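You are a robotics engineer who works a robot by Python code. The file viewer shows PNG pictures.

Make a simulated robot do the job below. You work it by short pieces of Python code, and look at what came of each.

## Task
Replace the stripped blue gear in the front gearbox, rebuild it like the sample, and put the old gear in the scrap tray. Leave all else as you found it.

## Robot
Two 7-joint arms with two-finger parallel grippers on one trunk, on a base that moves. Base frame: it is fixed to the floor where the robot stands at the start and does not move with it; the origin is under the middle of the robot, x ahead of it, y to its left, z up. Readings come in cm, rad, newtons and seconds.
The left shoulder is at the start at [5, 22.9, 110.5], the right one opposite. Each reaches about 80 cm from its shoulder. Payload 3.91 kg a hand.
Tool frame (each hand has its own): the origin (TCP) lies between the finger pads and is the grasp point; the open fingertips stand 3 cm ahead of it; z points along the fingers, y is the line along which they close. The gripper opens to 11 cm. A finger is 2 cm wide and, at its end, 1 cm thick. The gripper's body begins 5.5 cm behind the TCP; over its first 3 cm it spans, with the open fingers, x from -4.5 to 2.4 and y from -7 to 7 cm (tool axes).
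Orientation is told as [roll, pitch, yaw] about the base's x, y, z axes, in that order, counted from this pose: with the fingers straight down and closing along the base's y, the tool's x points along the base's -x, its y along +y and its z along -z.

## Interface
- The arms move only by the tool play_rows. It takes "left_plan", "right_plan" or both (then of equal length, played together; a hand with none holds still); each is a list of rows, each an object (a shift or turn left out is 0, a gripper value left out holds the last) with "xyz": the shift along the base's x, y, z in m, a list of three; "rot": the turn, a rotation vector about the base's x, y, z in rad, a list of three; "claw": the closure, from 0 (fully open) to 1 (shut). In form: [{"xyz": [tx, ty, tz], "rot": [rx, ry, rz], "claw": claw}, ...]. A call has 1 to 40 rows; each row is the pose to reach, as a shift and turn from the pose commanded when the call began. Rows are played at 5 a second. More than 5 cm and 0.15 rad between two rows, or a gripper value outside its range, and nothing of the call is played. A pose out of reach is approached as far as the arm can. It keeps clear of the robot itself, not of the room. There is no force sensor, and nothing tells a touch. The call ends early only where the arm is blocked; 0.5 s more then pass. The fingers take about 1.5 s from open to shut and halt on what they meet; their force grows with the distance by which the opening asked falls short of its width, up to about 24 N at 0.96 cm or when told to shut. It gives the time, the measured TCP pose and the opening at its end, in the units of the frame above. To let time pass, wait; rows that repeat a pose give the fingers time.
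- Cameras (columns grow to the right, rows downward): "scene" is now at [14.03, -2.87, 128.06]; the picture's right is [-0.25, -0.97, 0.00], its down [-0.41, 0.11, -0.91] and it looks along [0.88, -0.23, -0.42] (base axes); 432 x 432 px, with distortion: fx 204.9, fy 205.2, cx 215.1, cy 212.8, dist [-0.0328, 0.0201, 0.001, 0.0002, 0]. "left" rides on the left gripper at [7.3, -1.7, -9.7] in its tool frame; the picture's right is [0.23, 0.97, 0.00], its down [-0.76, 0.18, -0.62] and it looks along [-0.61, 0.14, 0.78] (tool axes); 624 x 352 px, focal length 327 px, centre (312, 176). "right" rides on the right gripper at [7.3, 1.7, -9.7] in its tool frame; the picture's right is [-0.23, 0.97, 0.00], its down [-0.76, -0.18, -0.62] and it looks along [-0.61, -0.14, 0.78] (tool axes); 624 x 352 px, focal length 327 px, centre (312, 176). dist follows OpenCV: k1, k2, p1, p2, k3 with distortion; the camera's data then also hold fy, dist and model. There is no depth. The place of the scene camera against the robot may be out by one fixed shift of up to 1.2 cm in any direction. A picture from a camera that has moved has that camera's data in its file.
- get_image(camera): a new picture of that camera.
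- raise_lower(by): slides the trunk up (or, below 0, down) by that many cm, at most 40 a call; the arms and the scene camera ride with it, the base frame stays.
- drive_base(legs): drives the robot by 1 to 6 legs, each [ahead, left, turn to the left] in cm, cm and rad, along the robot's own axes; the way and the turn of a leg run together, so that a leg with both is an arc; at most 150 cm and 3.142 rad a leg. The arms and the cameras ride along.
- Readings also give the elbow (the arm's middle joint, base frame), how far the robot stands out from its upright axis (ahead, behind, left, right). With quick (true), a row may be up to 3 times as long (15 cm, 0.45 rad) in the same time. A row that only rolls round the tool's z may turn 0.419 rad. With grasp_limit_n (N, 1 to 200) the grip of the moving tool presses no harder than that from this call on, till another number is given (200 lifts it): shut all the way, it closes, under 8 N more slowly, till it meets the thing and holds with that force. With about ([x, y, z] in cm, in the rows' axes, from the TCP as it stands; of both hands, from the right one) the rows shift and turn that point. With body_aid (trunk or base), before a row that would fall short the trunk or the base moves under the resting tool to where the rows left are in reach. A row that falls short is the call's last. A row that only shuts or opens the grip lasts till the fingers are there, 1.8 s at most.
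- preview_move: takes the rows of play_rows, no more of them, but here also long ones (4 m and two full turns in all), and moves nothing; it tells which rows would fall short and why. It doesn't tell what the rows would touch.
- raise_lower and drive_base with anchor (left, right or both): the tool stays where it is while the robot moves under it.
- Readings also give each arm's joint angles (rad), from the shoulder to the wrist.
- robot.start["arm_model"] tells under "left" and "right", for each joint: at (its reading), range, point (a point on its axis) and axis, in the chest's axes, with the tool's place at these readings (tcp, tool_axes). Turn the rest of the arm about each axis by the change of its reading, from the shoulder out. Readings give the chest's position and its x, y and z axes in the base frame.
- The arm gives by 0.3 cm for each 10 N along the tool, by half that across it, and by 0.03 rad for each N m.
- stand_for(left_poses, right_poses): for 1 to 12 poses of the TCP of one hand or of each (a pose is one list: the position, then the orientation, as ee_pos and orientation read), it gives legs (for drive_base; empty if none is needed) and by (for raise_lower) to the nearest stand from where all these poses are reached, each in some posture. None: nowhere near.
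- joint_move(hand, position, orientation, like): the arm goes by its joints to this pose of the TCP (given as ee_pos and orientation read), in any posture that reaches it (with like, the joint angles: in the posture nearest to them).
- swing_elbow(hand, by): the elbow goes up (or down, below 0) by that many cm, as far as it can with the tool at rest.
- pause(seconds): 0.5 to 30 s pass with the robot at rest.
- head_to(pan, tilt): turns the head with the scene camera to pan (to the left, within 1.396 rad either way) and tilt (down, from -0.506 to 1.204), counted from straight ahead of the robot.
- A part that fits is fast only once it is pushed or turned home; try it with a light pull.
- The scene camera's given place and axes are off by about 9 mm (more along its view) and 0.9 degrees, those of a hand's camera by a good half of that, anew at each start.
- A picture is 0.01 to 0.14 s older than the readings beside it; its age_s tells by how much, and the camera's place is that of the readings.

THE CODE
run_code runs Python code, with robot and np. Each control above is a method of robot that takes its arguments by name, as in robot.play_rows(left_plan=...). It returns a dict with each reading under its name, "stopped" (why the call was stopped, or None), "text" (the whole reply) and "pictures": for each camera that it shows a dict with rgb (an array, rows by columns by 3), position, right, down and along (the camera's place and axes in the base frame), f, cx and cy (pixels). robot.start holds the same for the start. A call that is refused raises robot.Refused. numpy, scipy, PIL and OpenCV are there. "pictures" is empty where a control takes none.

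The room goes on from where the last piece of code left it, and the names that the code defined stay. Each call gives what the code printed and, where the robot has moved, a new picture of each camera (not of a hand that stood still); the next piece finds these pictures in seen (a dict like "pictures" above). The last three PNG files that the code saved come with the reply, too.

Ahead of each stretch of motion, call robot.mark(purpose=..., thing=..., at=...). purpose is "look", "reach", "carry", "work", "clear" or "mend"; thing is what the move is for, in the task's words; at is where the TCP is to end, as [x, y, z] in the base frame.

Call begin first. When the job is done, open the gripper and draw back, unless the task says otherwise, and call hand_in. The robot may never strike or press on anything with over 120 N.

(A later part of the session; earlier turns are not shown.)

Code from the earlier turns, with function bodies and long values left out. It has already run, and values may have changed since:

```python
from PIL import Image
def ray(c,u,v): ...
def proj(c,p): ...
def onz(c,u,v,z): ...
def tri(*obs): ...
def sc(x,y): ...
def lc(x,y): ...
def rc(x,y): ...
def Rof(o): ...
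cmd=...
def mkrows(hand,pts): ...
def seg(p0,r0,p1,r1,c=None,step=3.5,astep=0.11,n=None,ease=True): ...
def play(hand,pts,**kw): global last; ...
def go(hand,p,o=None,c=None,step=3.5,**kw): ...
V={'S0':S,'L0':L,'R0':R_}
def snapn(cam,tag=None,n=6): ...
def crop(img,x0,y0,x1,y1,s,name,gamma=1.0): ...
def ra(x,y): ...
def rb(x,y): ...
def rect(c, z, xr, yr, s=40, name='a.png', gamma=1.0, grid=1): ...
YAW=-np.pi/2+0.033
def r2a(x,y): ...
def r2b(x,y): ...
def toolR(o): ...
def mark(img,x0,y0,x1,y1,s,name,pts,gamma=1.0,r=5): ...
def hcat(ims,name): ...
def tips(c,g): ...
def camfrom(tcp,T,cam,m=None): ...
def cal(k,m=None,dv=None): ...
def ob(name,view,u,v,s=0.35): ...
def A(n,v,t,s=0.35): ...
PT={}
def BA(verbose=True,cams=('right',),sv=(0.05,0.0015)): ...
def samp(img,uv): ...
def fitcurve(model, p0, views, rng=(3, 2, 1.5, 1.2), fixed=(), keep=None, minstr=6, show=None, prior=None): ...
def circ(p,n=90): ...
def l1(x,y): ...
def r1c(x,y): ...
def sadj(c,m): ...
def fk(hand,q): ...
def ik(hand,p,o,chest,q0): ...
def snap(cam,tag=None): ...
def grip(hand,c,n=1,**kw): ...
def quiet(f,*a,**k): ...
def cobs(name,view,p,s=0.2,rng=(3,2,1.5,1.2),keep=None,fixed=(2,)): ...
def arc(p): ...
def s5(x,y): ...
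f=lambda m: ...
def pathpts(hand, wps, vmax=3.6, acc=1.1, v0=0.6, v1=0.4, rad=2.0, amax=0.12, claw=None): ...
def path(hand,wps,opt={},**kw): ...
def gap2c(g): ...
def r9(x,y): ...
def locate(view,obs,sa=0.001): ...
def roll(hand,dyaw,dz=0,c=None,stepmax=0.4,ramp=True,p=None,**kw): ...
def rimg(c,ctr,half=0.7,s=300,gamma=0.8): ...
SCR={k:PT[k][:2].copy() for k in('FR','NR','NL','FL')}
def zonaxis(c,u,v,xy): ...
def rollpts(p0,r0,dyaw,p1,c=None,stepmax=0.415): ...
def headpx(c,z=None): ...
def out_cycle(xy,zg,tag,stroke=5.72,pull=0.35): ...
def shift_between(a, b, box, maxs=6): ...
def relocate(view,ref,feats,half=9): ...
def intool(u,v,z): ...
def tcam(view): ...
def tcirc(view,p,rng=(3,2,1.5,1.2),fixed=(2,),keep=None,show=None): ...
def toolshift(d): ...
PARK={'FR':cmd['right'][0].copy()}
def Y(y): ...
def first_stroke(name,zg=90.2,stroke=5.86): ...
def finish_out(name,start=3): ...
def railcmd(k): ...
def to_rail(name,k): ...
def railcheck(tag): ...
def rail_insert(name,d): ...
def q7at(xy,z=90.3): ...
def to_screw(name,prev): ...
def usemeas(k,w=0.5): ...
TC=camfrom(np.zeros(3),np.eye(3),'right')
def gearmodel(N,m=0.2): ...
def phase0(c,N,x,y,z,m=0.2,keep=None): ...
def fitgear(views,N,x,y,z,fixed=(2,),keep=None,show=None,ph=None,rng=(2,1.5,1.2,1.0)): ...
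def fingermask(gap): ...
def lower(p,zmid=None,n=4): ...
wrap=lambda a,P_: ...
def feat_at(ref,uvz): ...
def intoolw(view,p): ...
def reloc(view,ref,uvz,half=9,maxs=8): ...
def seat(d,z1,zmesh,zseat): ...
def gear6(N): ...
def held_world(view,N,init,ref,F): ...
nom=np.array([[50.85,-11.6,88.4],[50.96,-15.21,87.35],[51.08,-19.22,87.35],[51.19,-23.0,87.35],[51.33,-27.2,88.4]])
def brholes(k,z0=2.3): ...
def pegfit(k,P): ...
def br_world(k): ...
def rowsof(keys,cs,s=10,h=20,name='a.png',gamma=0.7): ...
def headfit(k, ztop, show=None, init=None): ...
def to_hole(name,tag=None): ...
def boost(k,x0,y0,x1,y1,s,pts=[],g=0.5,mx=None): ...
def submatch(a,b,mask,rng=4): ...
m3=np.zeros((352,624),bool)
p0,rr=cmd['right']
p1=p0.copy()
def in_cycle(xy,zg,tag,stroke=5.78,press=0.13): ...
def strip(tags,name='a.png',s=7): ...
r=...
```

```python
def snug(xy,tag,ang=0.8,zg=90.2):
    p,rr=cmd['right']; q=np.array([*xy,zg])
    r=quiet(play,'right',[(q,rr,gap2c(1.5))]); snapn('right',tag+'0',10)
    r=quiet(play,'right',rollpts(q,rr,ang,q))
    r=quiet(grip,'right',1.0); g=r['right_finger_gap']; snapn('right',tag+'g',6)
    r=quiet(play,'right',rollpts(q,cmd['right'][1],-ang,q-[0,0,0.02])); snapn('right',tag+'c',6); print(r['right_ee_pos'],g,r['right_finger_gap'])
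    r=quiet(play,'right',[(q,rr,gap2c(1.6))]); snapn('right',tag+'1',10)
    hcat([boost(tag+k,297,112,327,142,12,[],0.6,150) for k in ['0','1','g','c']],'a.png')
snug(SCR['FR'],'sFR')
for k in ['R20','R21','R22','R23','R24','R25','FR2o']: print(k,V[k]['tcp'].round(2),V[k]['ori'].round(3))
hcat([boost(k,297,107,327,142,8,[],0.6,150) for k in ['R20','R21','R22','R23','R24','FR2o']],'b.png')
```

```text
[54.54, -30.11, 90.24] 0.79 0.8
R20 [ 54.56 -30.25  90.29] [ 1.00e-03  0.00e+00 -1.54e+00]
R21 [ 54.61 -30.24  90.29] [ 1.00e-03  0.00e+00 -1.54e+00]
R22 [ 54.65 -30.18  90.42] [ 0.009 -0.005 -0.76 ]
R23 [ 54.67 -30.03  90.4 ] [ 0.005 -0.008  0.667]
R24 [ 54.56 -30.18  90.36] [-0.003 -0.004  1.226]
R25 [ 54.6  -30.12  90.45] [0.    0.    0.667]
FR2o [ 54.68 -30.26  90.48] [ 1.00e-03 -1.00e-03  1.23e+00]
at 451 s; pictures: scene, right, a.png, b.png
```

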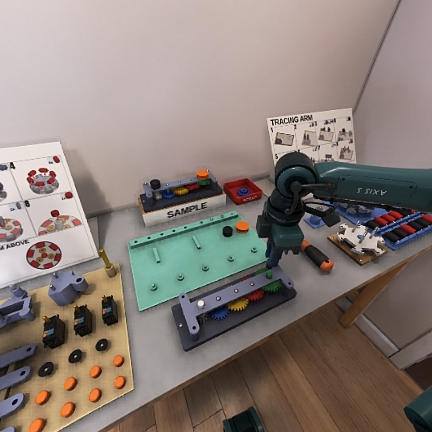

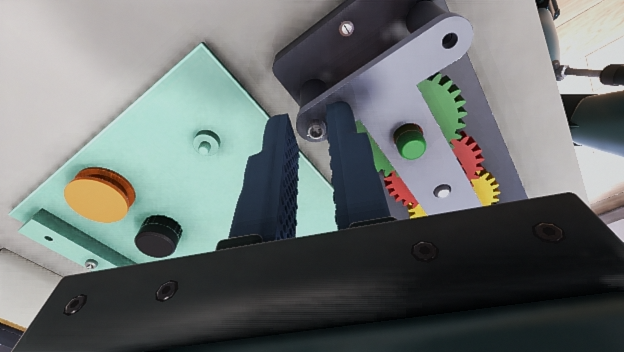

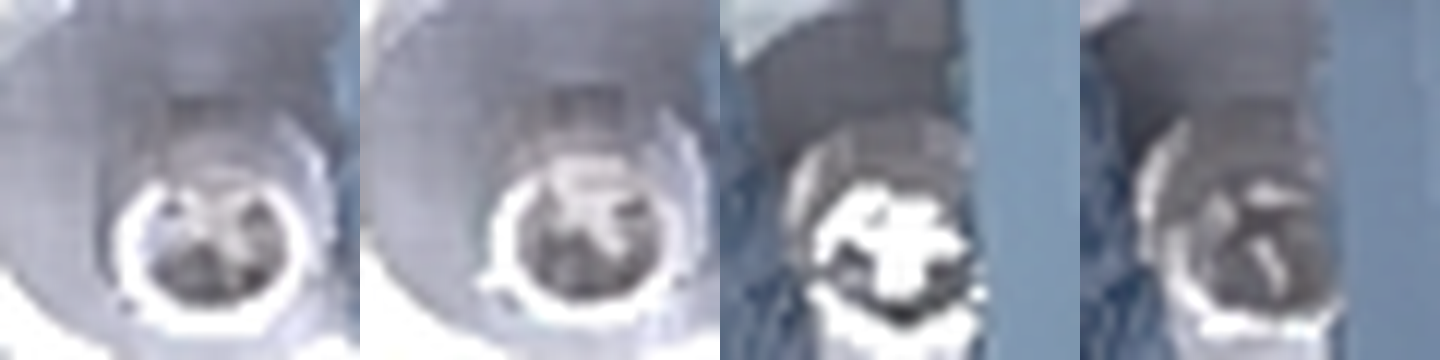

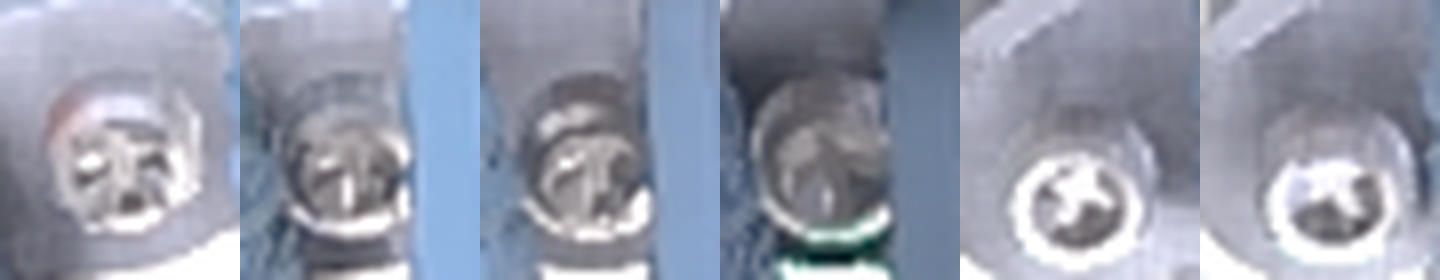

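```python
usemeas('sFR1'); 
if 'cmdp' not in V['R24']: print('R24 raw')
hcat([Image.fromarray(V[k]['rgb']) for k in ['R24','sFR1']],'a.png')
CR=cal('R24'); print(proj(CR,[PT['peg2'],PT['matR'],[51.33,-27.2,88.4]]))
print(V['sFR1']['meas'],V['sFR1']['mori'],V['R24']['tcp'],V['R24']['ori'])
```

```text
[[273.44020928 210.75380365]
 [199.23339977  41.70511605]
 [408.10361342 154.90770664]]
[ 54.77 -30.22  90.23] [-4.0e-03  1.0e-03  1.2e+00] [ 54.56  -30.18   90.355] [-0.003 -0.004  1.226]
at 451 s; pictures: a.png
```

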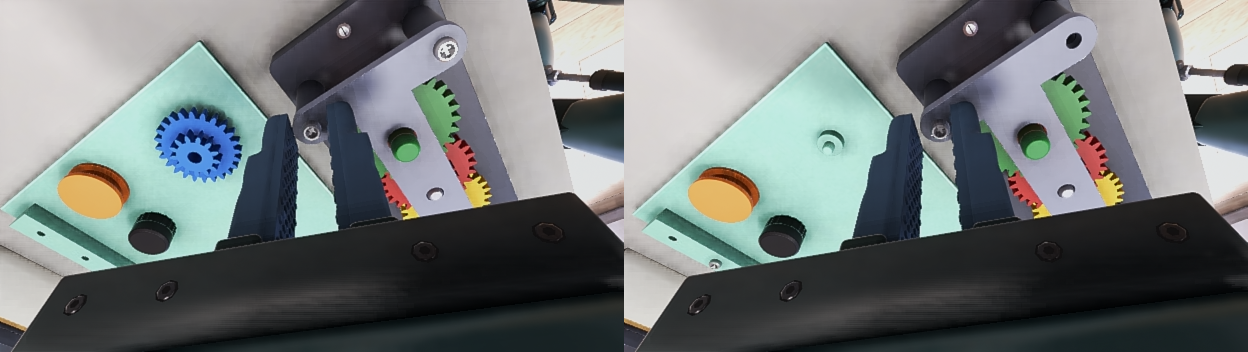

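```python
C=reloc('sFR1','R24',[(343,31,83.1),(199,43,82.47),(93,190,84.4),(150,235,84.6),(41,233,83.72),(274,72,83.1)],half=10)
for k in ['R24','sFR1']:
    C=cal(k); o=[]
    for n,rr_,z in [(nom[3],0.47,87.15),(SCR['FR'],0.36,87.52),(SCR['NR'],0.3 if k=='sFR1' else 0.36,87.15 if k=='sFR1' else 87.52),(SCR['NR'],0.95,87.15)]:
        o.append(quiet(fitcurve,lambda p:circ(p,48),[n[0],n[1],z,rr_],[C],fixed=(2,),rng=(3,1.5,1.2))[[0,1,3]].round(3))
    print(k,o)
hcat([rimg(cal(k),[*SCR[n],87.15],1.3,130) for n in ['FR','NR'] for k in ['R24','sFR1']],'a.png')
```

```text
(343, 31) [1.17 0.  ] 0.98   (199, 43) [ 1.33 -0.33] 0.99   (93, 190) [5.33 1.83] 0.97   (150, 235) [ 0.83 -0.67] 0.98   (41, 233) [ 0.67 -0.67] 0.99   (274, 72) [ 1.17 -0.17] 0.99
sFR1 offset [ 0.051 -0.07   0.084  0.001  0.001 -0.001] cost 103.0
R24 [array([ 51.191, -22.98 ,   0.467]), array([ 54.634, -30.106,   0.323]), array([ 48.199, -30.262,   0.276]), array([ 48.232, -30.269,   0.892])]
sFR1 [array([ 51.209, -23.027,   0.468]), array([ 54.636, -30.119,   0.323]), array([ 48.165, -30.312,   0.299]), array([ 48.219, -30.312,   0.912])]
at 451 s; pictures: a.png
```

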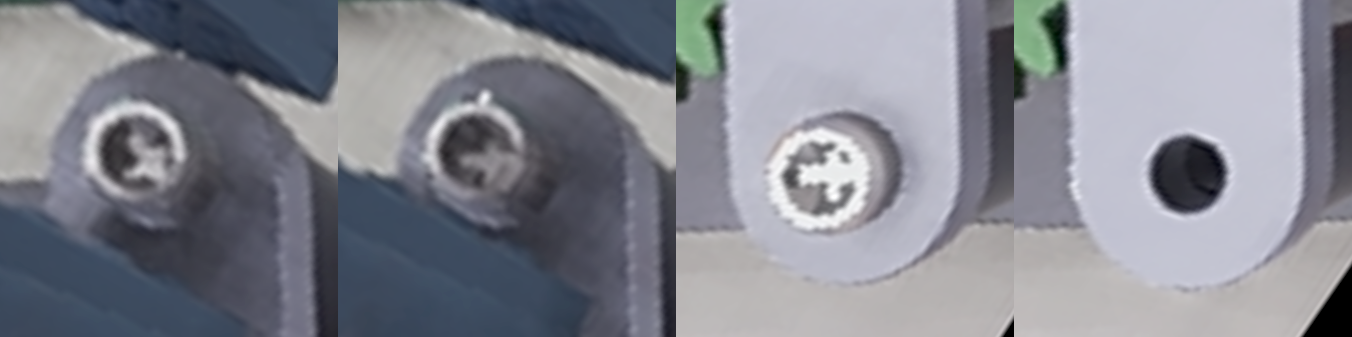

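```python
def to_park(name):
    p,rr=cmd['right']; y0=rr.as_euler('xyz')[2]
    while y0>YAW: y0-=2*np.pi
    h=PARK[name]+[-0.03,0.0,0]; a=np.array([p[0],p[1],93.6]); t=np.array([h[0],h[1],92.3])
    robot.mark(purpose='reach',thing='next screw of the bridge, in the rail',at=[*h[:2].round(2),86.8])
    r=path('right',[a,(a+(t-a)*0.3+[0,0,0.6],Y(y0+(YAW-y0)*0.3)),(a+(t-a)*0.62+[0,0,0.8],Y(y0+(YAW-y0)*0.72)),(t,Y(YAW)),[h[0],h[1],88.3]],rad=[1.5,3,3,2.5],v0=0.3,amax=0.22,claw=gap2c(1.6),opt=dict(quick=True))
    if r['stopped']: print(r['text']); return r
    p,rr=cmd['right']; r=play('right',seg(p,rr,np.array([h[0],h[1],87.7]),rr,n=1,ease=False))
    snapn('right',name+'p',10)
    d=headfit(name+'p',3.6,show='a.png'); print(d.round(3),r['right_joint angles']); return d
d=to_park('NL')
```

```text
right t 456.2 pos [77.33, -21.07, 88.39] ori [0.0, -0.005, -1.535] gap 1.57 stopped None | cmd [ 77.29 -21.07  88.3 ]
right t 456.7 pos [77.29, -21.1, 87.8] ori [0.002, -0.005, -1.535] gap 1.57 stopped None | cmd [ 77.29 -21.07  87.7 ]
[-0.01   0.029] [1.44, 0.452, -1.484, 1.068, -1.691, 1.541, -0.993]
at 457 s; pictures: scene, right, a.png
```

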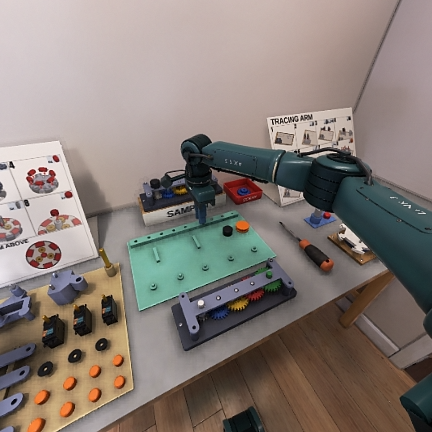

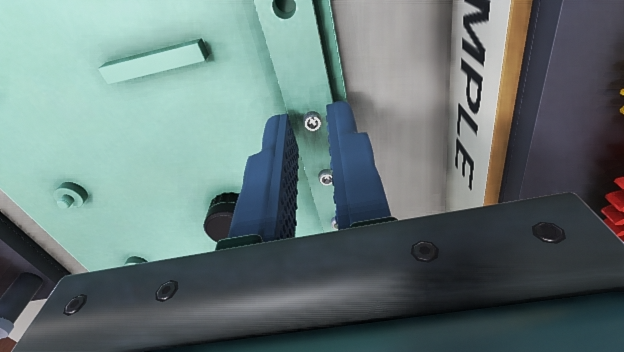

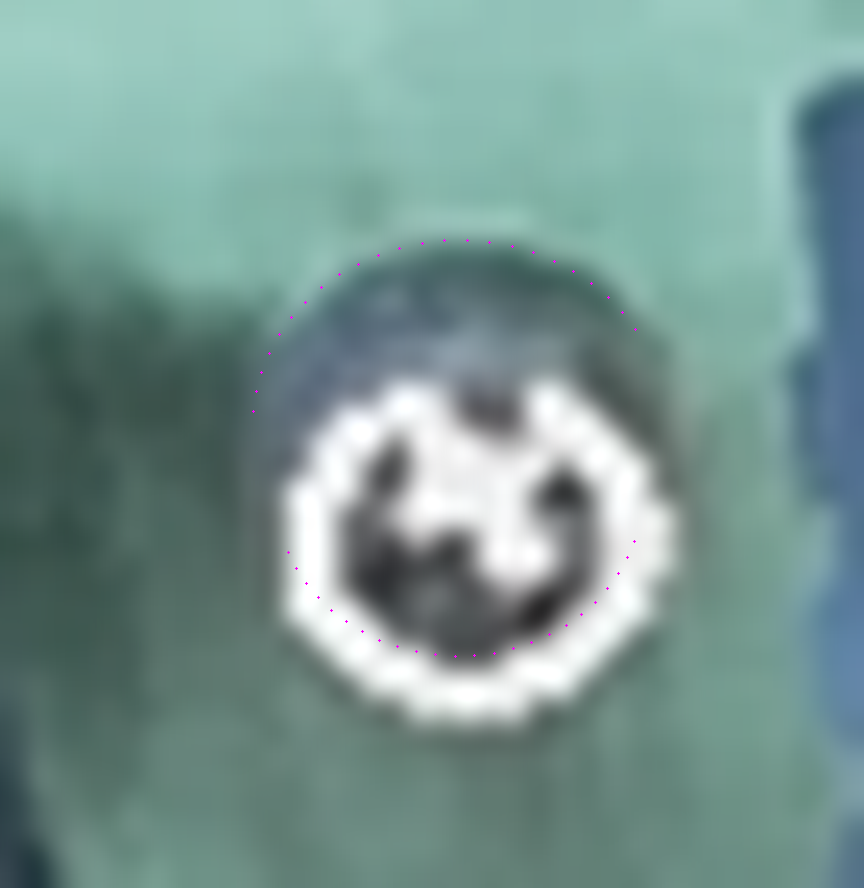

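```python
def rimfit(k,ztop,show=None):
    A=V[k]['rgb'].astype(float); best=[]
    a=np.linspace(np.pi*0.35,np.pi*1.65,30)
    for dx in np.arange(-0.3,0.301,0.01):
        for dy in np.arange(-0.3,0.301,0.01):
            f=lambda r_:samp(A,proj(TC,np.stack([dx+r_*np.cos(a),dy+r_*np.sin(a),np.full(30,ztop)],1))).min(1).mean()
            best.append((f(0.32)-0.5*f(0.43)-0.3*f(0.2),dx,dy))
    q,dx,dy=max(best)
    if show: mark(V[k]['rgb'],297,105,327,142,20,show,proj(TC,circ([dx,dy,ztop,0.32],16)[0]),0.8,r=1)
    return np.array([dx,dy]).round(3)
print('FRq',rimfit('FRq',2.81),'FRp',rimfit('FRp',3.81),'NLro',rimfit('NLro',2.81))
d=rimfit('NLp',3.66); print(d)
p=cmd['right'][0]+toolshift(d)*0.7; p[2]=86.78
r=lower(p,n=3); snapn('right','NLq',10); print(rimfit('NLq',2.72,'a.png'))
```

```text
FRq [0.03 0.  ] FRp [ 0.07 -0.12] NLro [-0.08  0.  ]
[-0.16  0.02]
right t 457.8 pos [77.41, -21.32, 86.71] ori [0.002, -0.005, -1.535] gap 1.57 stopped None | cmd [ 77.31 -21.18  86.78]
[0.02 0.  ]
at 458 s; pictures: scene, right, a.png
```

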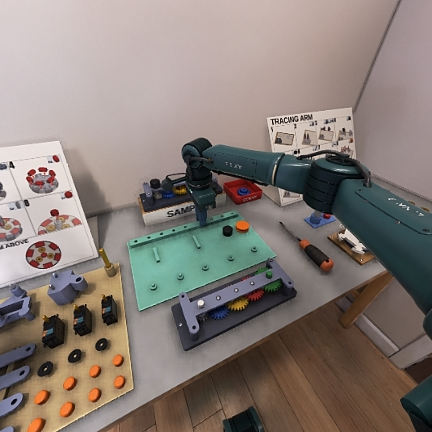

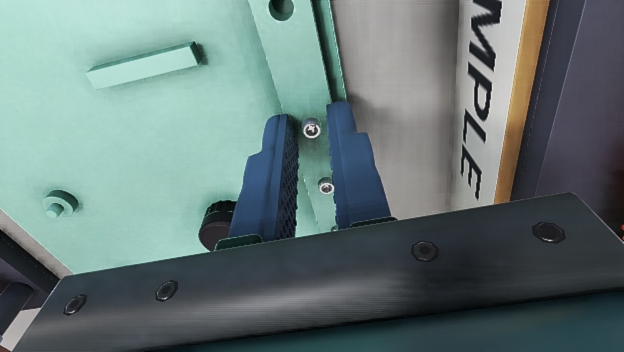

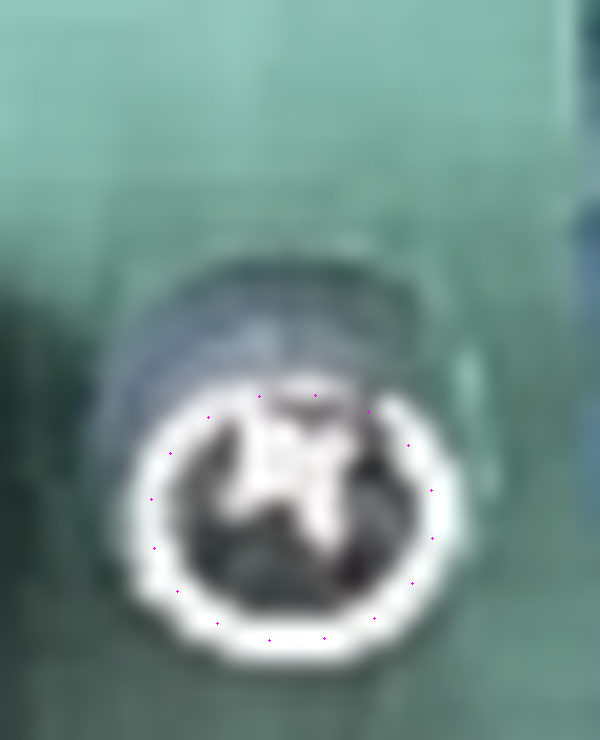

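```python
r=grip('right',1.0); snapn('right','NLg',8)
if 0.6<r['right_finger_gap']<0.95: r=to_hole('NL')
snapn('right','NLh',16)
pts=np.vstack([proj(TC,circ([0,0,4.47,0.3],24)[0]),proj(TC,circ([0,0,3.9,0.25],24)[0]),proj(TC,circ([0,0,2.76,0.36],24)[0])])
hcat([boost('NLg',297,98,327,142,15,pts,0.7,200),boost('NLh',297,98,327,142,15,pts,0.6,150),boost('NL6c',297,98,327,142,15,pts,0.6,150)],'a.png')
```

```text
right t 458.6 pos [77.41, -21.31, 86.7] ori [0.002, -0.005, -1.535] gap 0.81 stopped None | cmd [ 77.31 -21.18  86.78]
right t 462.8 pos [47.64, -9.18, 91.97] ori [-0.001, -0.002, 1.473] gap 0.8 stopped None | cmd [47.62 -9.13 92.  ]
right t 463.4 pos [47.72, -9.24, 91.51] ori [0.0, -0.001, 1.471] gap 0.8 stopped None | cmd [47.62 -9.13 91.55]
[1.485, 0.539, -1.515, 2.278, -1.618, 1.625, -2.878]
at 463 s; pictures: scene, right, a.png
```

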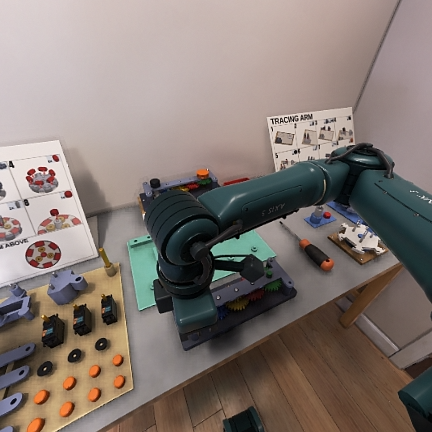

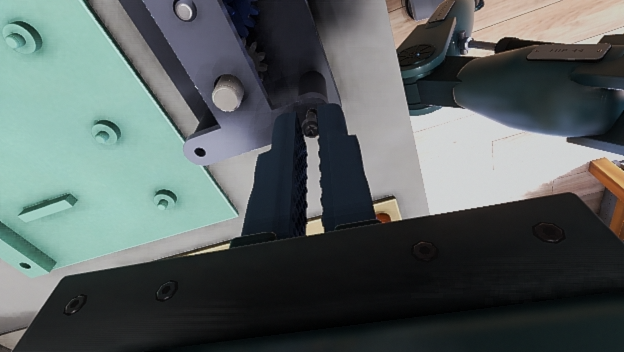

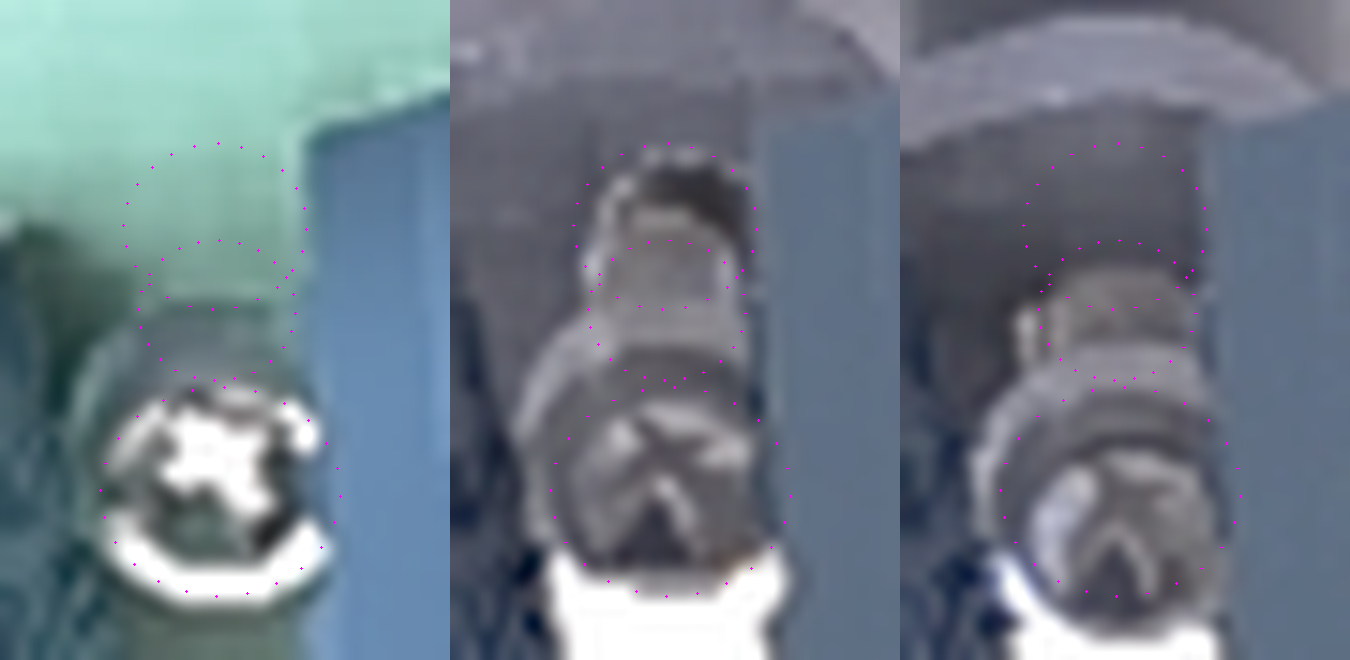

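```python
p0,rr=cmd['right']; p1=p0+toolshift([0.0,0.035]); p1[2]=90.9
r=play('right',seg(p0,rr,p1,rr,n=4,ease=False)); snapn('right','NLi',10)
submatch('NLh','NLi',m3)
hcat([boost(k,297,98,327,142,16,[],0.6,130) for k in ['NLh','NLi']],'a.png')
```

```text
right t 464.4 pos [47.62, -9.27, 91.02] ori [0.0, -0.001, 1.471] gap 0.8 stopped None | cmd [47.58 -9.13 90.9 ]
NLh NLi q 0.919 du,dv 0.05 0.1 dx,dz [-0.01   0.009]
at 464 s; pictures: scene, right, a.png
```

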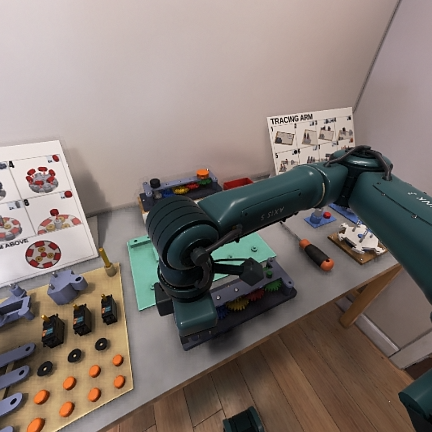

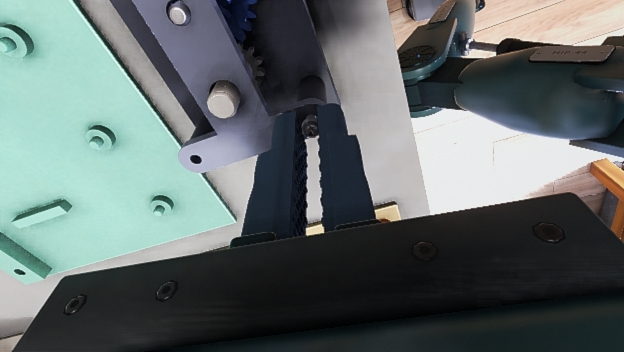

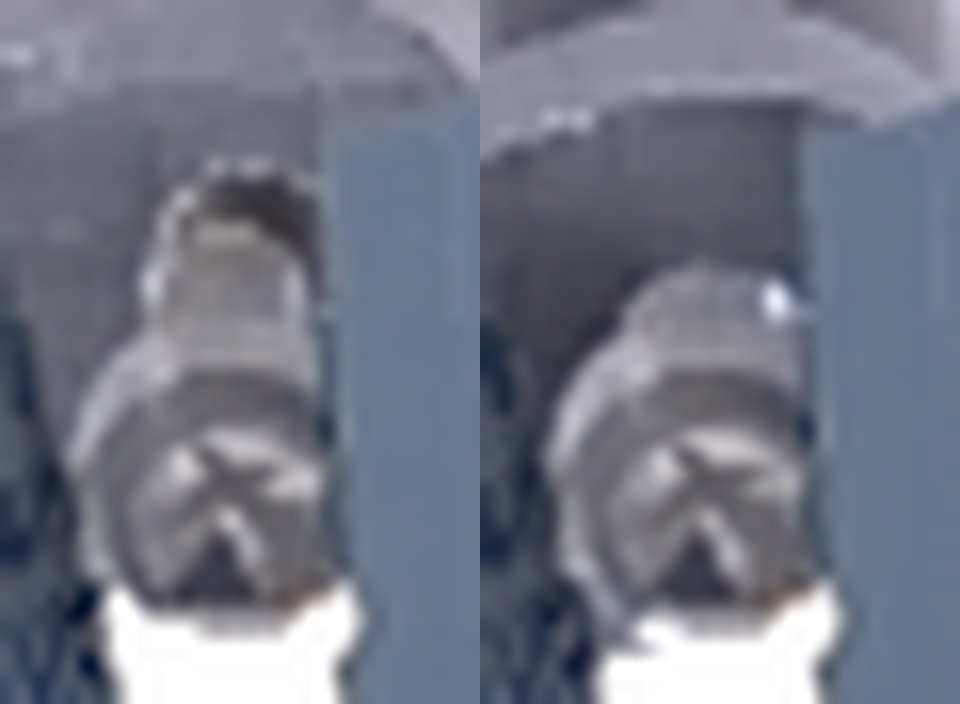

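```python
def start_screw(name,zt=90.53):
    p0,rr=cmd['right']; p1=p0.copy(); p1[2]=zt
    robot.mark(purpose='work',thing='screw of the bridge, screw it in',at=[*SCR[name].round(2),90.2])
    r=play('right',seg(p0,rr,p1,rr,n=2,ease=False)); snapn('right',name+'j',8)
    r=play('right',rollpts(p1,rr,-5.76,np.array([*SCR[name],zt-0.08]))); snapn('right',name+'k',8)
    print(r['right_joint angles']); return r
r=start_screw('NL')
hcat([boost(k,297,98,327,142,12,[],0.6,130) for k in ['NLi','NLj','NLk']],'b.png')
if not r['stopped']:
  for i,zg in [(2,90.52),(3,90.45)]:
    r=in_cycle(SCR['NL'],zg,f'iNL{i}')
    if r is None or r['stopped']: break
  strip([f'iNL{i}' for i in (2,3)],s=10)
```

```text
right t 465.0 pos [47.6, -9.16, 90.7] ori [0.0, -0.002, 1.471] gap 0.8 stopped None | cmd [47.58 -9.13 90.53]
right t 468.3 pos [47.56, -9.18, 90.83] ori [-0.004, -0.004, 1.993] gap 0.77 stopped None | cmd [47.62 -9.13 90.45]
[1.304, 0.524, -1.391, 2.278, -1.723, 1.749, 2.866]
iNL2 t 476.1 gap 0.82 0.81 z0 90.62 end [47.61, -9.2, 90.56] [-0.001, -0.004, 1.991] q7 2.868 None
iNL3 t 484.1 gap 0.81 0.81 z0 90.57 end [47.58, -9.27, 90.37] [0.002, -0.001, 1.993] q7 2.868 None
at 484 s; pictures: scene, right, b.png, a.png
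```

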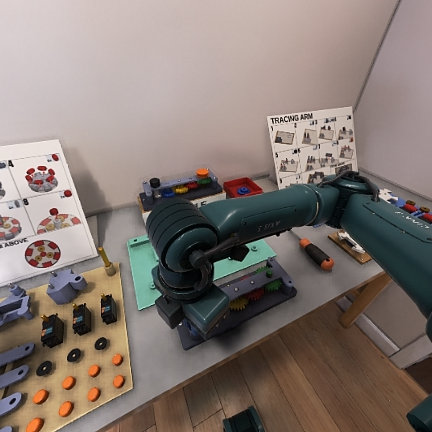

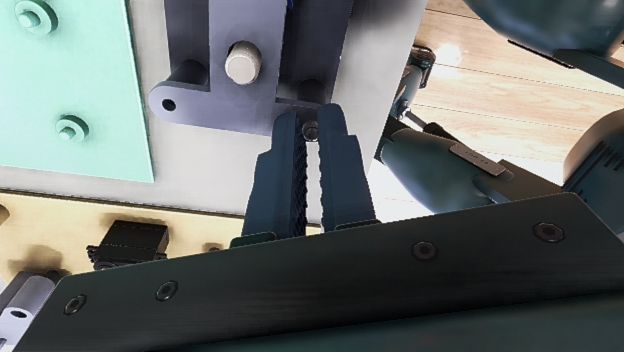

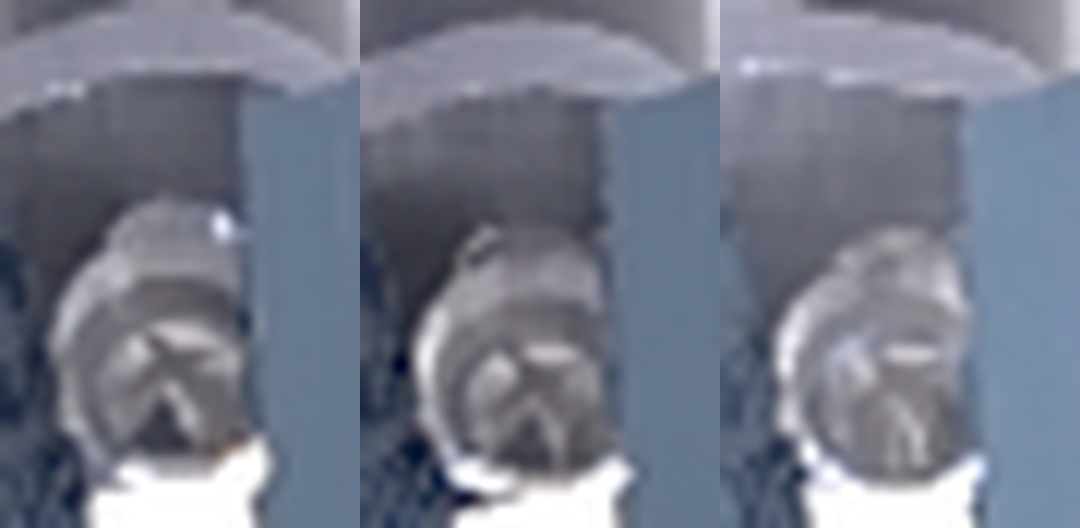

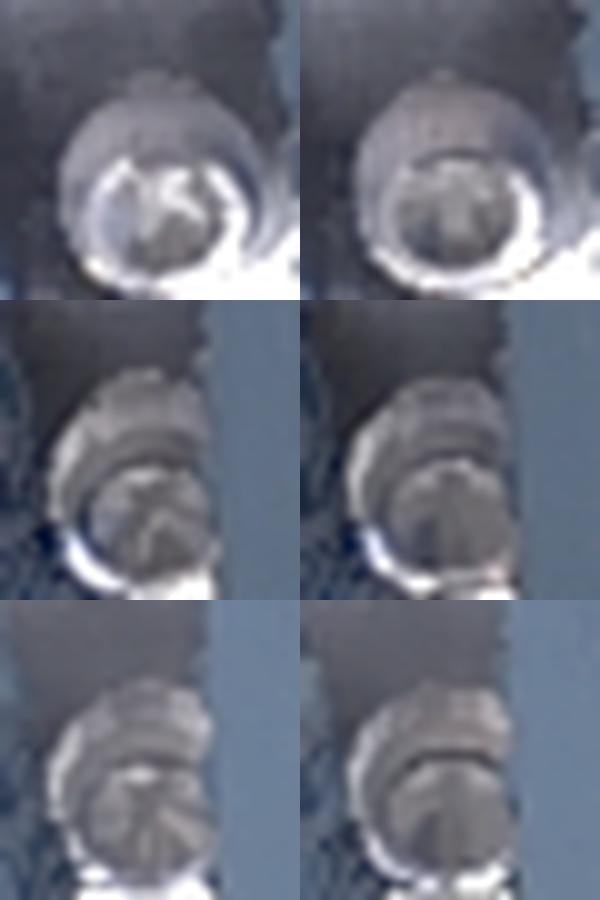

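```python
def headheight(k,xy,ref,F,closed=False):
    usemeas(k); C=quiet(reloc,k,ref,F,half=10); A=V[k]['rgb'].astype(float); best=[]
    xd=C['T'][:,0]; a0=np.arctan2(xd[1],xd[0]); a=a0+np.linspace(np.pi*0.55,np.pi*1.45,24)
    for z in np.arange(87.3,88.3,0.01):
        f=lambda r_:np.log(samp(A,proj(C,np.stack([xy[0]+r_*np.cos(a),xy[1]+r_*np.sin(a),np.full(24,z)],1))).mean(1)+10).mean()
        best.append((f(0.32)-f(0.22),z))
    return C,max(best)
hcat([mark(V[k]['rgb'],270,85,350,150,6,None,[],0.55) for k in ['NLi','iNL2o','iNL3o']],'a.png')
hcat([mark(V[k]['rgb'],270,85,350,150,4,None,[],0.55) for k in ['NL1o','NL4o','NL6o','iNL3c']],'b.png')
hcat([Image.fromarray(V[k]['rgb']) for k in ['iNL2o','iNL3o']],'c.png')
for k in ['NLj','NLk','iNL2o','iNL2g','iNL2c','iNL3o','iNL3g','iNL3c']: print(k,V[k]['tcp'].round(2),V[k]['meas'])
```

```text
NLj [47.58 -9.13 90.53] [47.6  -9.16 90.7 ]
NLk [47.62 -9.13 90.45] [47.56 -9.18 90.83]
iNL2o [47.62 -9.13 90.52] [47.74 -9.21 90.62]
iNL2g [47.62 -9.13 90.52] [47.7  -9.2  90.62]
iNL2c [47.62 -9.13 90.39] [47.61 -9.2  90.56]
iNL3o [47.62 -9.13 90.45] [47.59 -9.19 90.57]
iNL3g [47.62 -9.13 90.45] [47.56 -9.2  90.57]
iNL3c [47.62 -9.13 90.32] [47.58 -9.27 90.37]
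at 484 s; pictures: a.png, b.png, c.png
```

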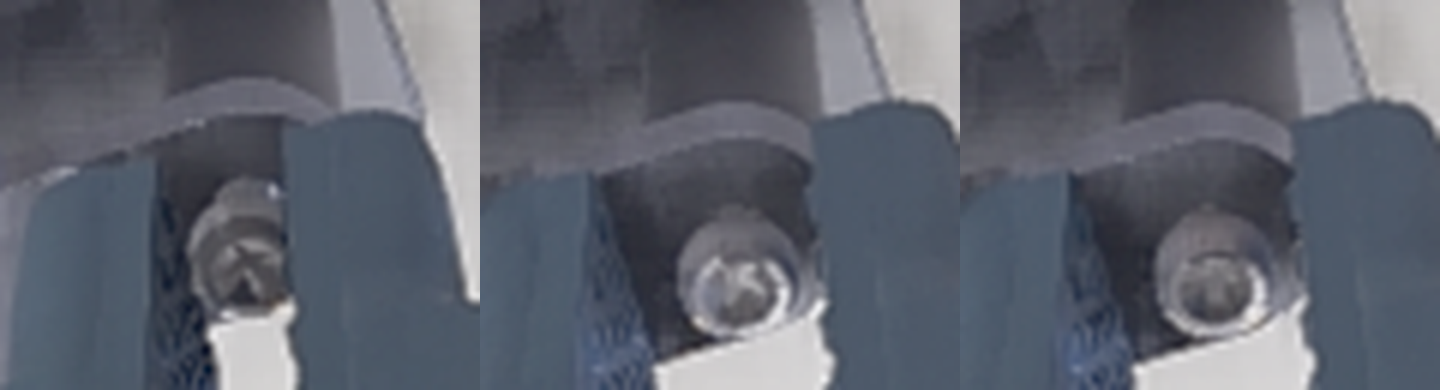

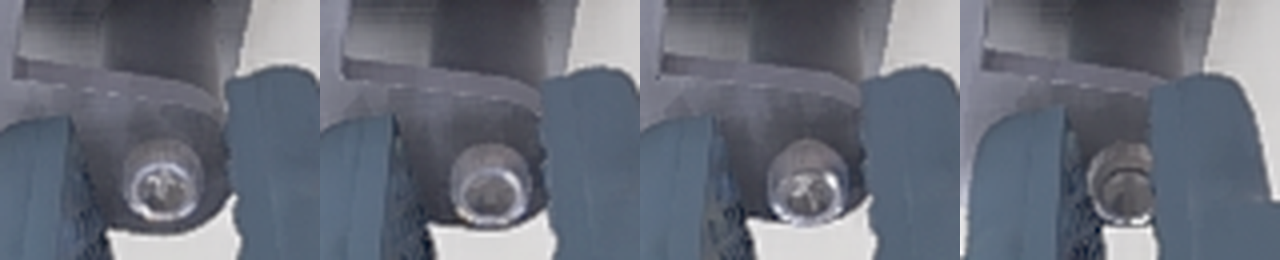

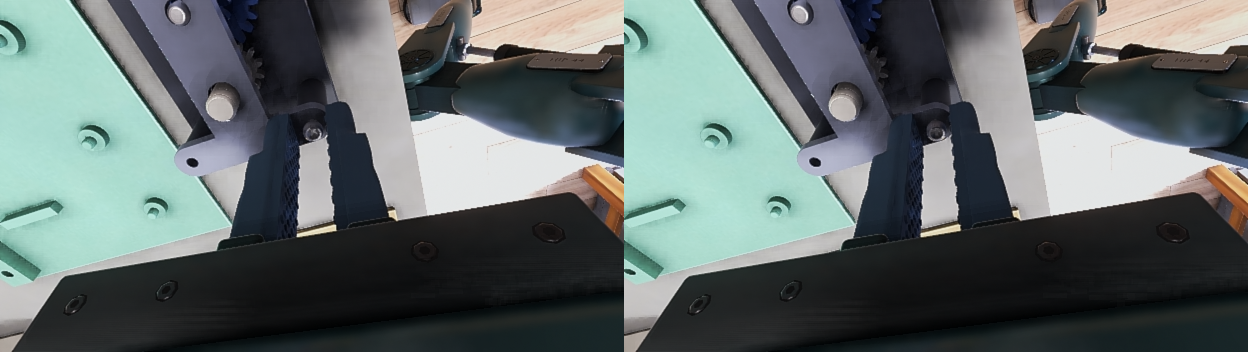

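```python
r=in_cycle(SCR['NL'],90.42,'iNL4',press=0.22)
def relhead(a,b):
    d1,q1=shift_between(V[a]['rgb'],V[b]['rgb'],(298,98,322,112),5)
    d2,q2=shift_between(V[a]['rgb'],V[b]['rgb'],(304,122,323,138),5)
    print(a,b,'lug',d1.round(2),round(q1,2),'head',d2.round(2),round(q2,2),'head rise cm',round((d2[1]-d1[1])/10.96,3))
relhead('iNL2o','iNL3o'); relhead('iNL3o','iNL4o')
relhead('iFR2o','iFR3o'); relhead('iFR3o','iFR4o'); relhead('iFR4o','iFR5o'); relhead('iFR5o','iFR6o')
hcat([mark(V[k]['rgb'],285,92,340,150,8,None,[],0.55) for k in ['iNL2o','iNL3o','iNL4o']],'a.png')
strip([f'iNL{i}' for i in (2,3,4)],'b.png',s=10)
```

```text
iNL4 t 492.1 gap 0.83 0.78 z0 90.42 end [47.57, -9.26, 90.34] [-0.005, -0.003, 1.992] q7 2.866 None
iNL2o iNL3o lug [-0.33  0.17] 0.98 head [-0.67 -0.67] 0.84 head rise cm -0.076
iNL3o iNL4o lug [-0.33  0.  ] 0.98 head [-0.17 -0.67] 0.73 head rise cm -0.061
iFR2o iFR3o lug [-0.67  1.  ] 0.98 head [-1.    0.67] 0.72 head rise cm -0.03
iFR3o iFR4o lug [1. 0.] 0.99 head [0.67 0.  ] 0.82 head rise cm 0.0
iFR4o iFR5o lug [0.5 1. ] 0.98 head [ 0.5  -0.83] 0.83 head rise cm -0.167
iFR5o iFR6o lug [-0.83 -0.17] 0.96 head [-1.    0.33] 0.82 head rise cm 0.046
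at 492 s; pictures: scene, a.png, b.png
```

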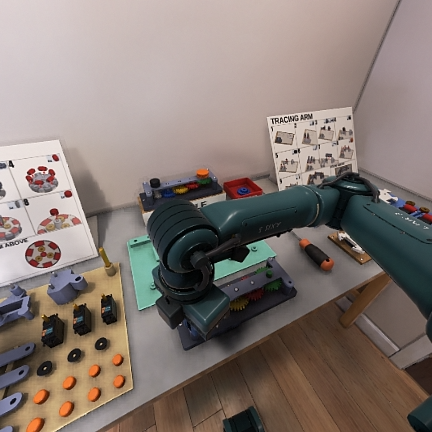

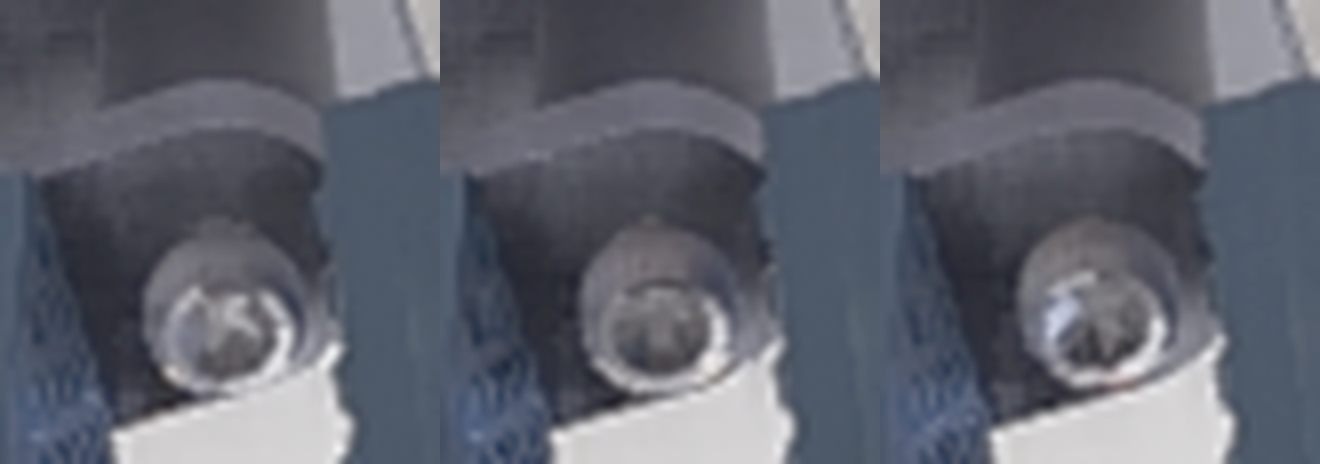

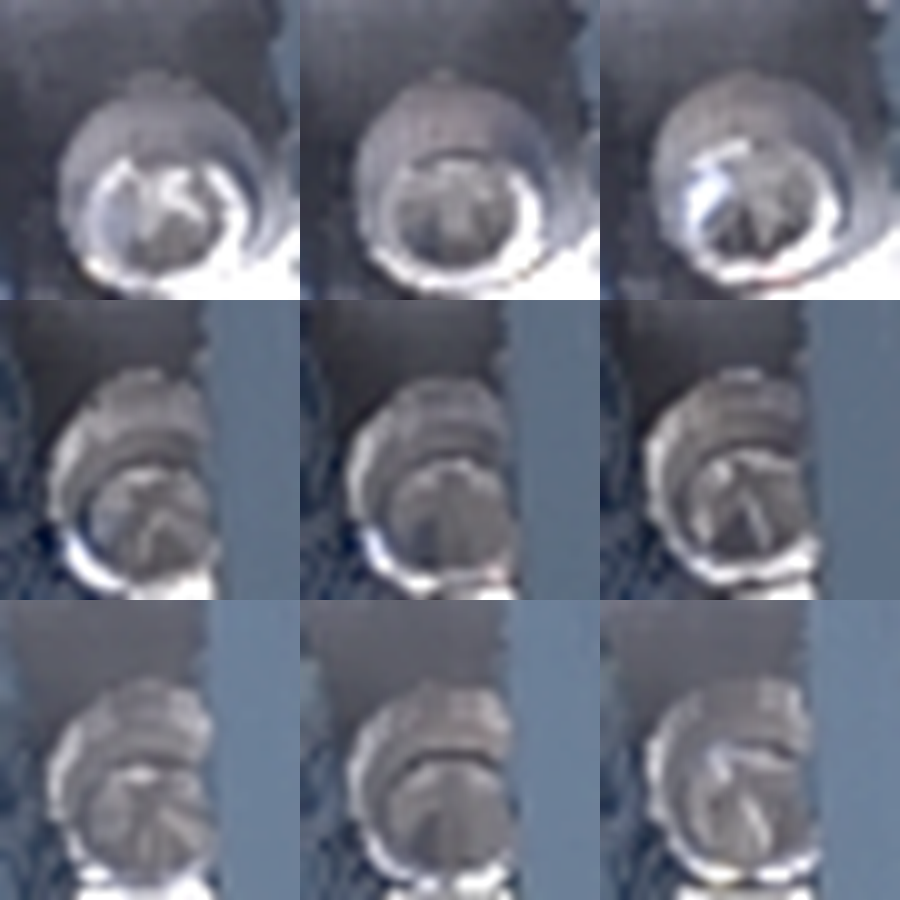

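```python
for i,zg,pr in [(5,90.32,0.1),(6,90.25,0.08)]:
    r=in_cycle(SCR['NL'],zg,f'iNL{i}',press=pr)
    if r is None or r['stopped']: break
relhead('iNL2o','iNL5o'); relhead('iNL2o','iNL6o')
strip([f'iNL{i}' for i in (4,5,6)],'b.png',s=10)
```

```text
iNL5 t 500.1 gap 0.82 0.81 z0 90.36 end [47.67, -9.27, 90.28] [0.0, -0.001, 1.991] q7 2.868 None
iNL6 t 508.3 gap 0.82 0.79 z0 90.29 end [47.65, -9.22, 90.27] [0.0, -0.002, 1.992] q7 2.861 None
iNL2o iNL5o lug [0. 1.] 0.98 head [ 0.   -1.17] 0.81 head rise cm -0.198
iNL2o iNL6o lug [0.5  2.17] 0.94 head [ 0.33 -1.  ] 0.83 head rise cm -0.289
at 508 s; pictures: scene, b.png
```

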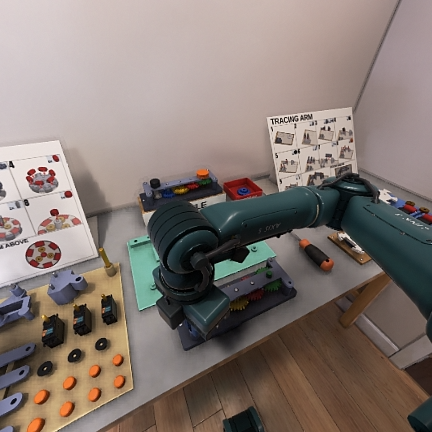

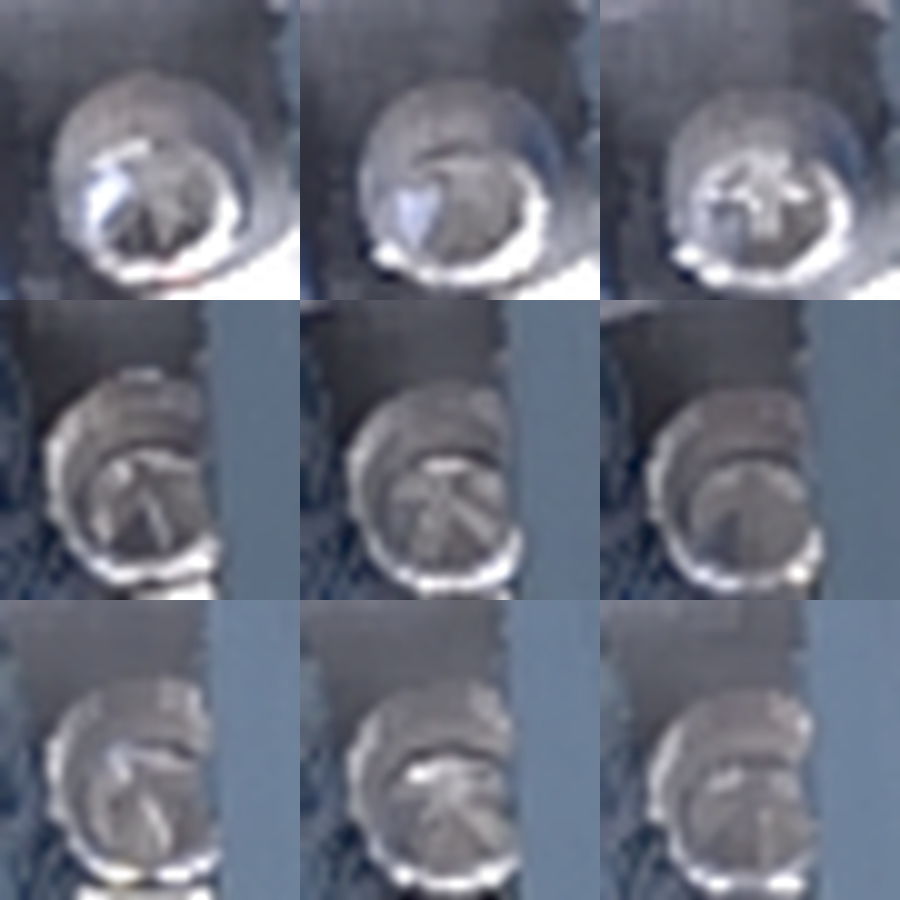

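```python
snug(SCR['NL'],'sNL')
hcat([mark(V[k]['rgb'],285,92,340,150,8,None,[],0.55) for k in ['NL1o','sNL0','sNL1']],'b.png')
relhead('NL1o','sNL1')
```

```text
[47.74, -9.21, 90.37] 0.8 0.78
NL1o sNL1 lug [ 4.67 -0.17] 0.96 head [3.83 0.83] 0.82 head rise cm 0.091
at 512 s; pictures: scene, right, a.png, b.png
```

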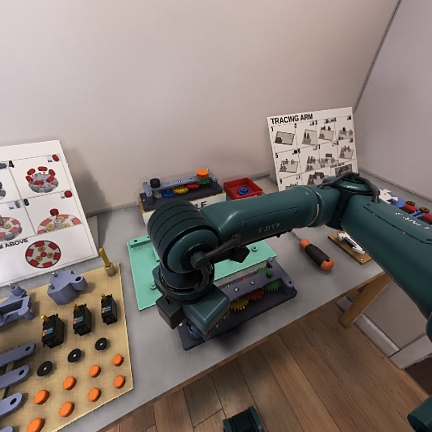

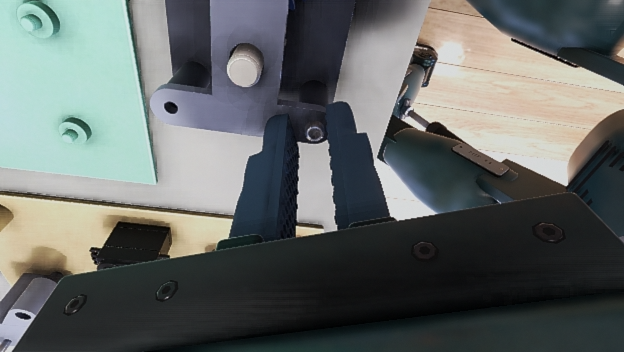

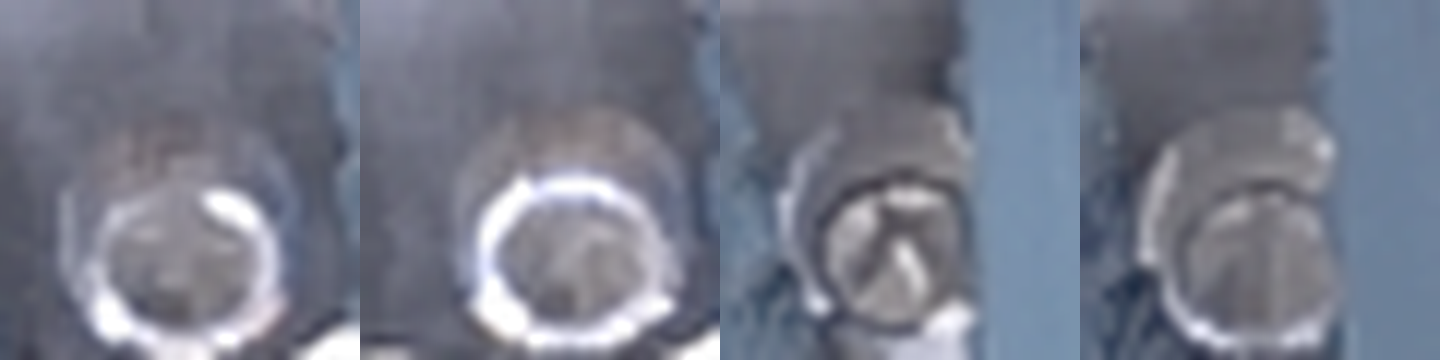

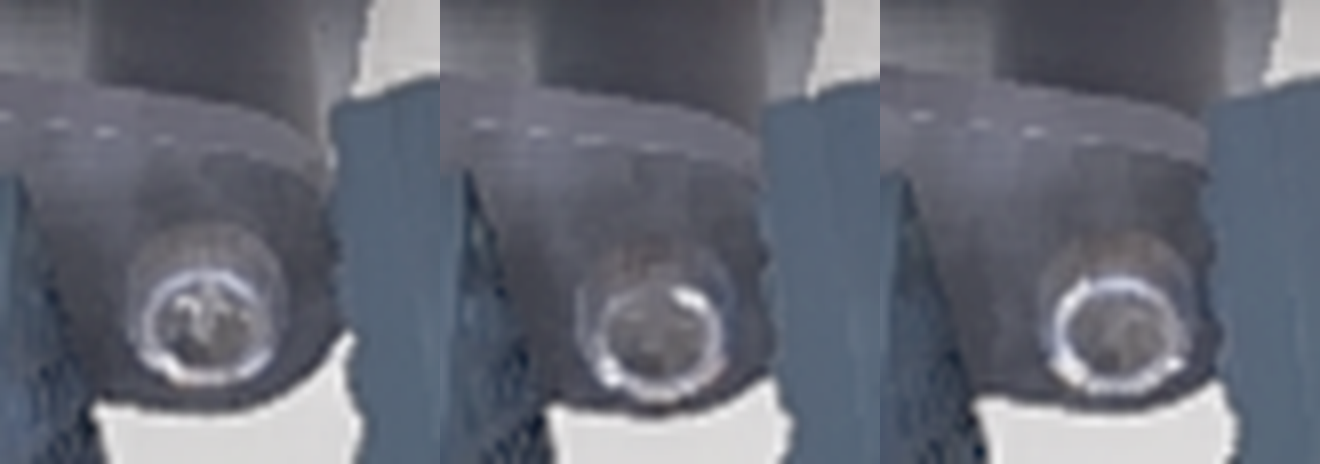

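```python
hcat([Image.fromarray(V[k]['rgb']) for k in ['NL1o','sNL1']],'a.png')
for k in ['NL1o','sNL0','sNL1']: usemeas(k)
def rimworld(k,xy,z=87.52,rad=0.32):
    C=cal(k); A=V[k]['rgb'].astype(float); best=[]; a=np.linspace(0,2*np.pi,36,endpoint=False)
    for dx in np.arange(-0.25,0.251,0.01):
        for dy in np.arange(-0.25,0.251,0.01):
            f=lambda r_:np.log(samp(A,proj(C,np.stack([xy[0]+dx+r_*np.cos(a),xy[1]+dy+r_*np.sin(a),np.full(36,z)],1))).mean(1)+10).mean()
            best.append((f(rad)-0.5*f(rad+0.11)-0.5*f(rad-0.11),xy[0]+dx,xy[1]+dy))
    return np.array(max(best)).round(3)
FN=[(70,130,83.05),(34,20,83.05),(152,181,82.47),(240,66,88.4),(135,240,84.5)]
print('ref',rimworld('NL1o',SCR['NL']))
for k in ['sNL0','sNL1']:
    C=reloc(k,'NL1o',FN[:3],half=11); print(k,rimworld(k,SCR['NL']), C['T'][:,0].round(2))
for k in ['NL1o','sNL1']:
    C=cal(k); print(k,'FL lug',quiet(fitcurve,lambda p:circ(p,48),[*SCR['FL'],87.15,0.3],[C],fixed=(2,3),rng=(3,1.5,1.2))[:2].round(3))
```

```text
ref [ 0.702 47.568 -9.06 ]
   (70, 130) [0.   1.17] 0.99   (34, 20) [0.17 1.67] 0.99   (152, 181) [-0.17  0.67] 0.98
sNL0 offset [-0.025 -0.085  0.012  0.     0.    -0.   ] cost 0.2
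sNL0 [ 0.808 47.538 -9.08 ] [ 0.41 -0.91 -0.  ]
   (70, 130) [0.33 0.  ] 0.99   (34, 20) [1.   0.17] 0.99   (152, 181) [ 0.17 -0.17] 0.98
sNL1 offset [-0.002 -0.027  0.052 -0.    -0.     0.   ] cost 0.6
sNL1 [ 0.855 47.518 -9.03 ] [ 0.4  -0.91 -0.  ]
NL1o FL lug [53.976 -8.924]
sNL1 FL lug [53.951 -8.981]
at 512 s; pictures: a.png
```

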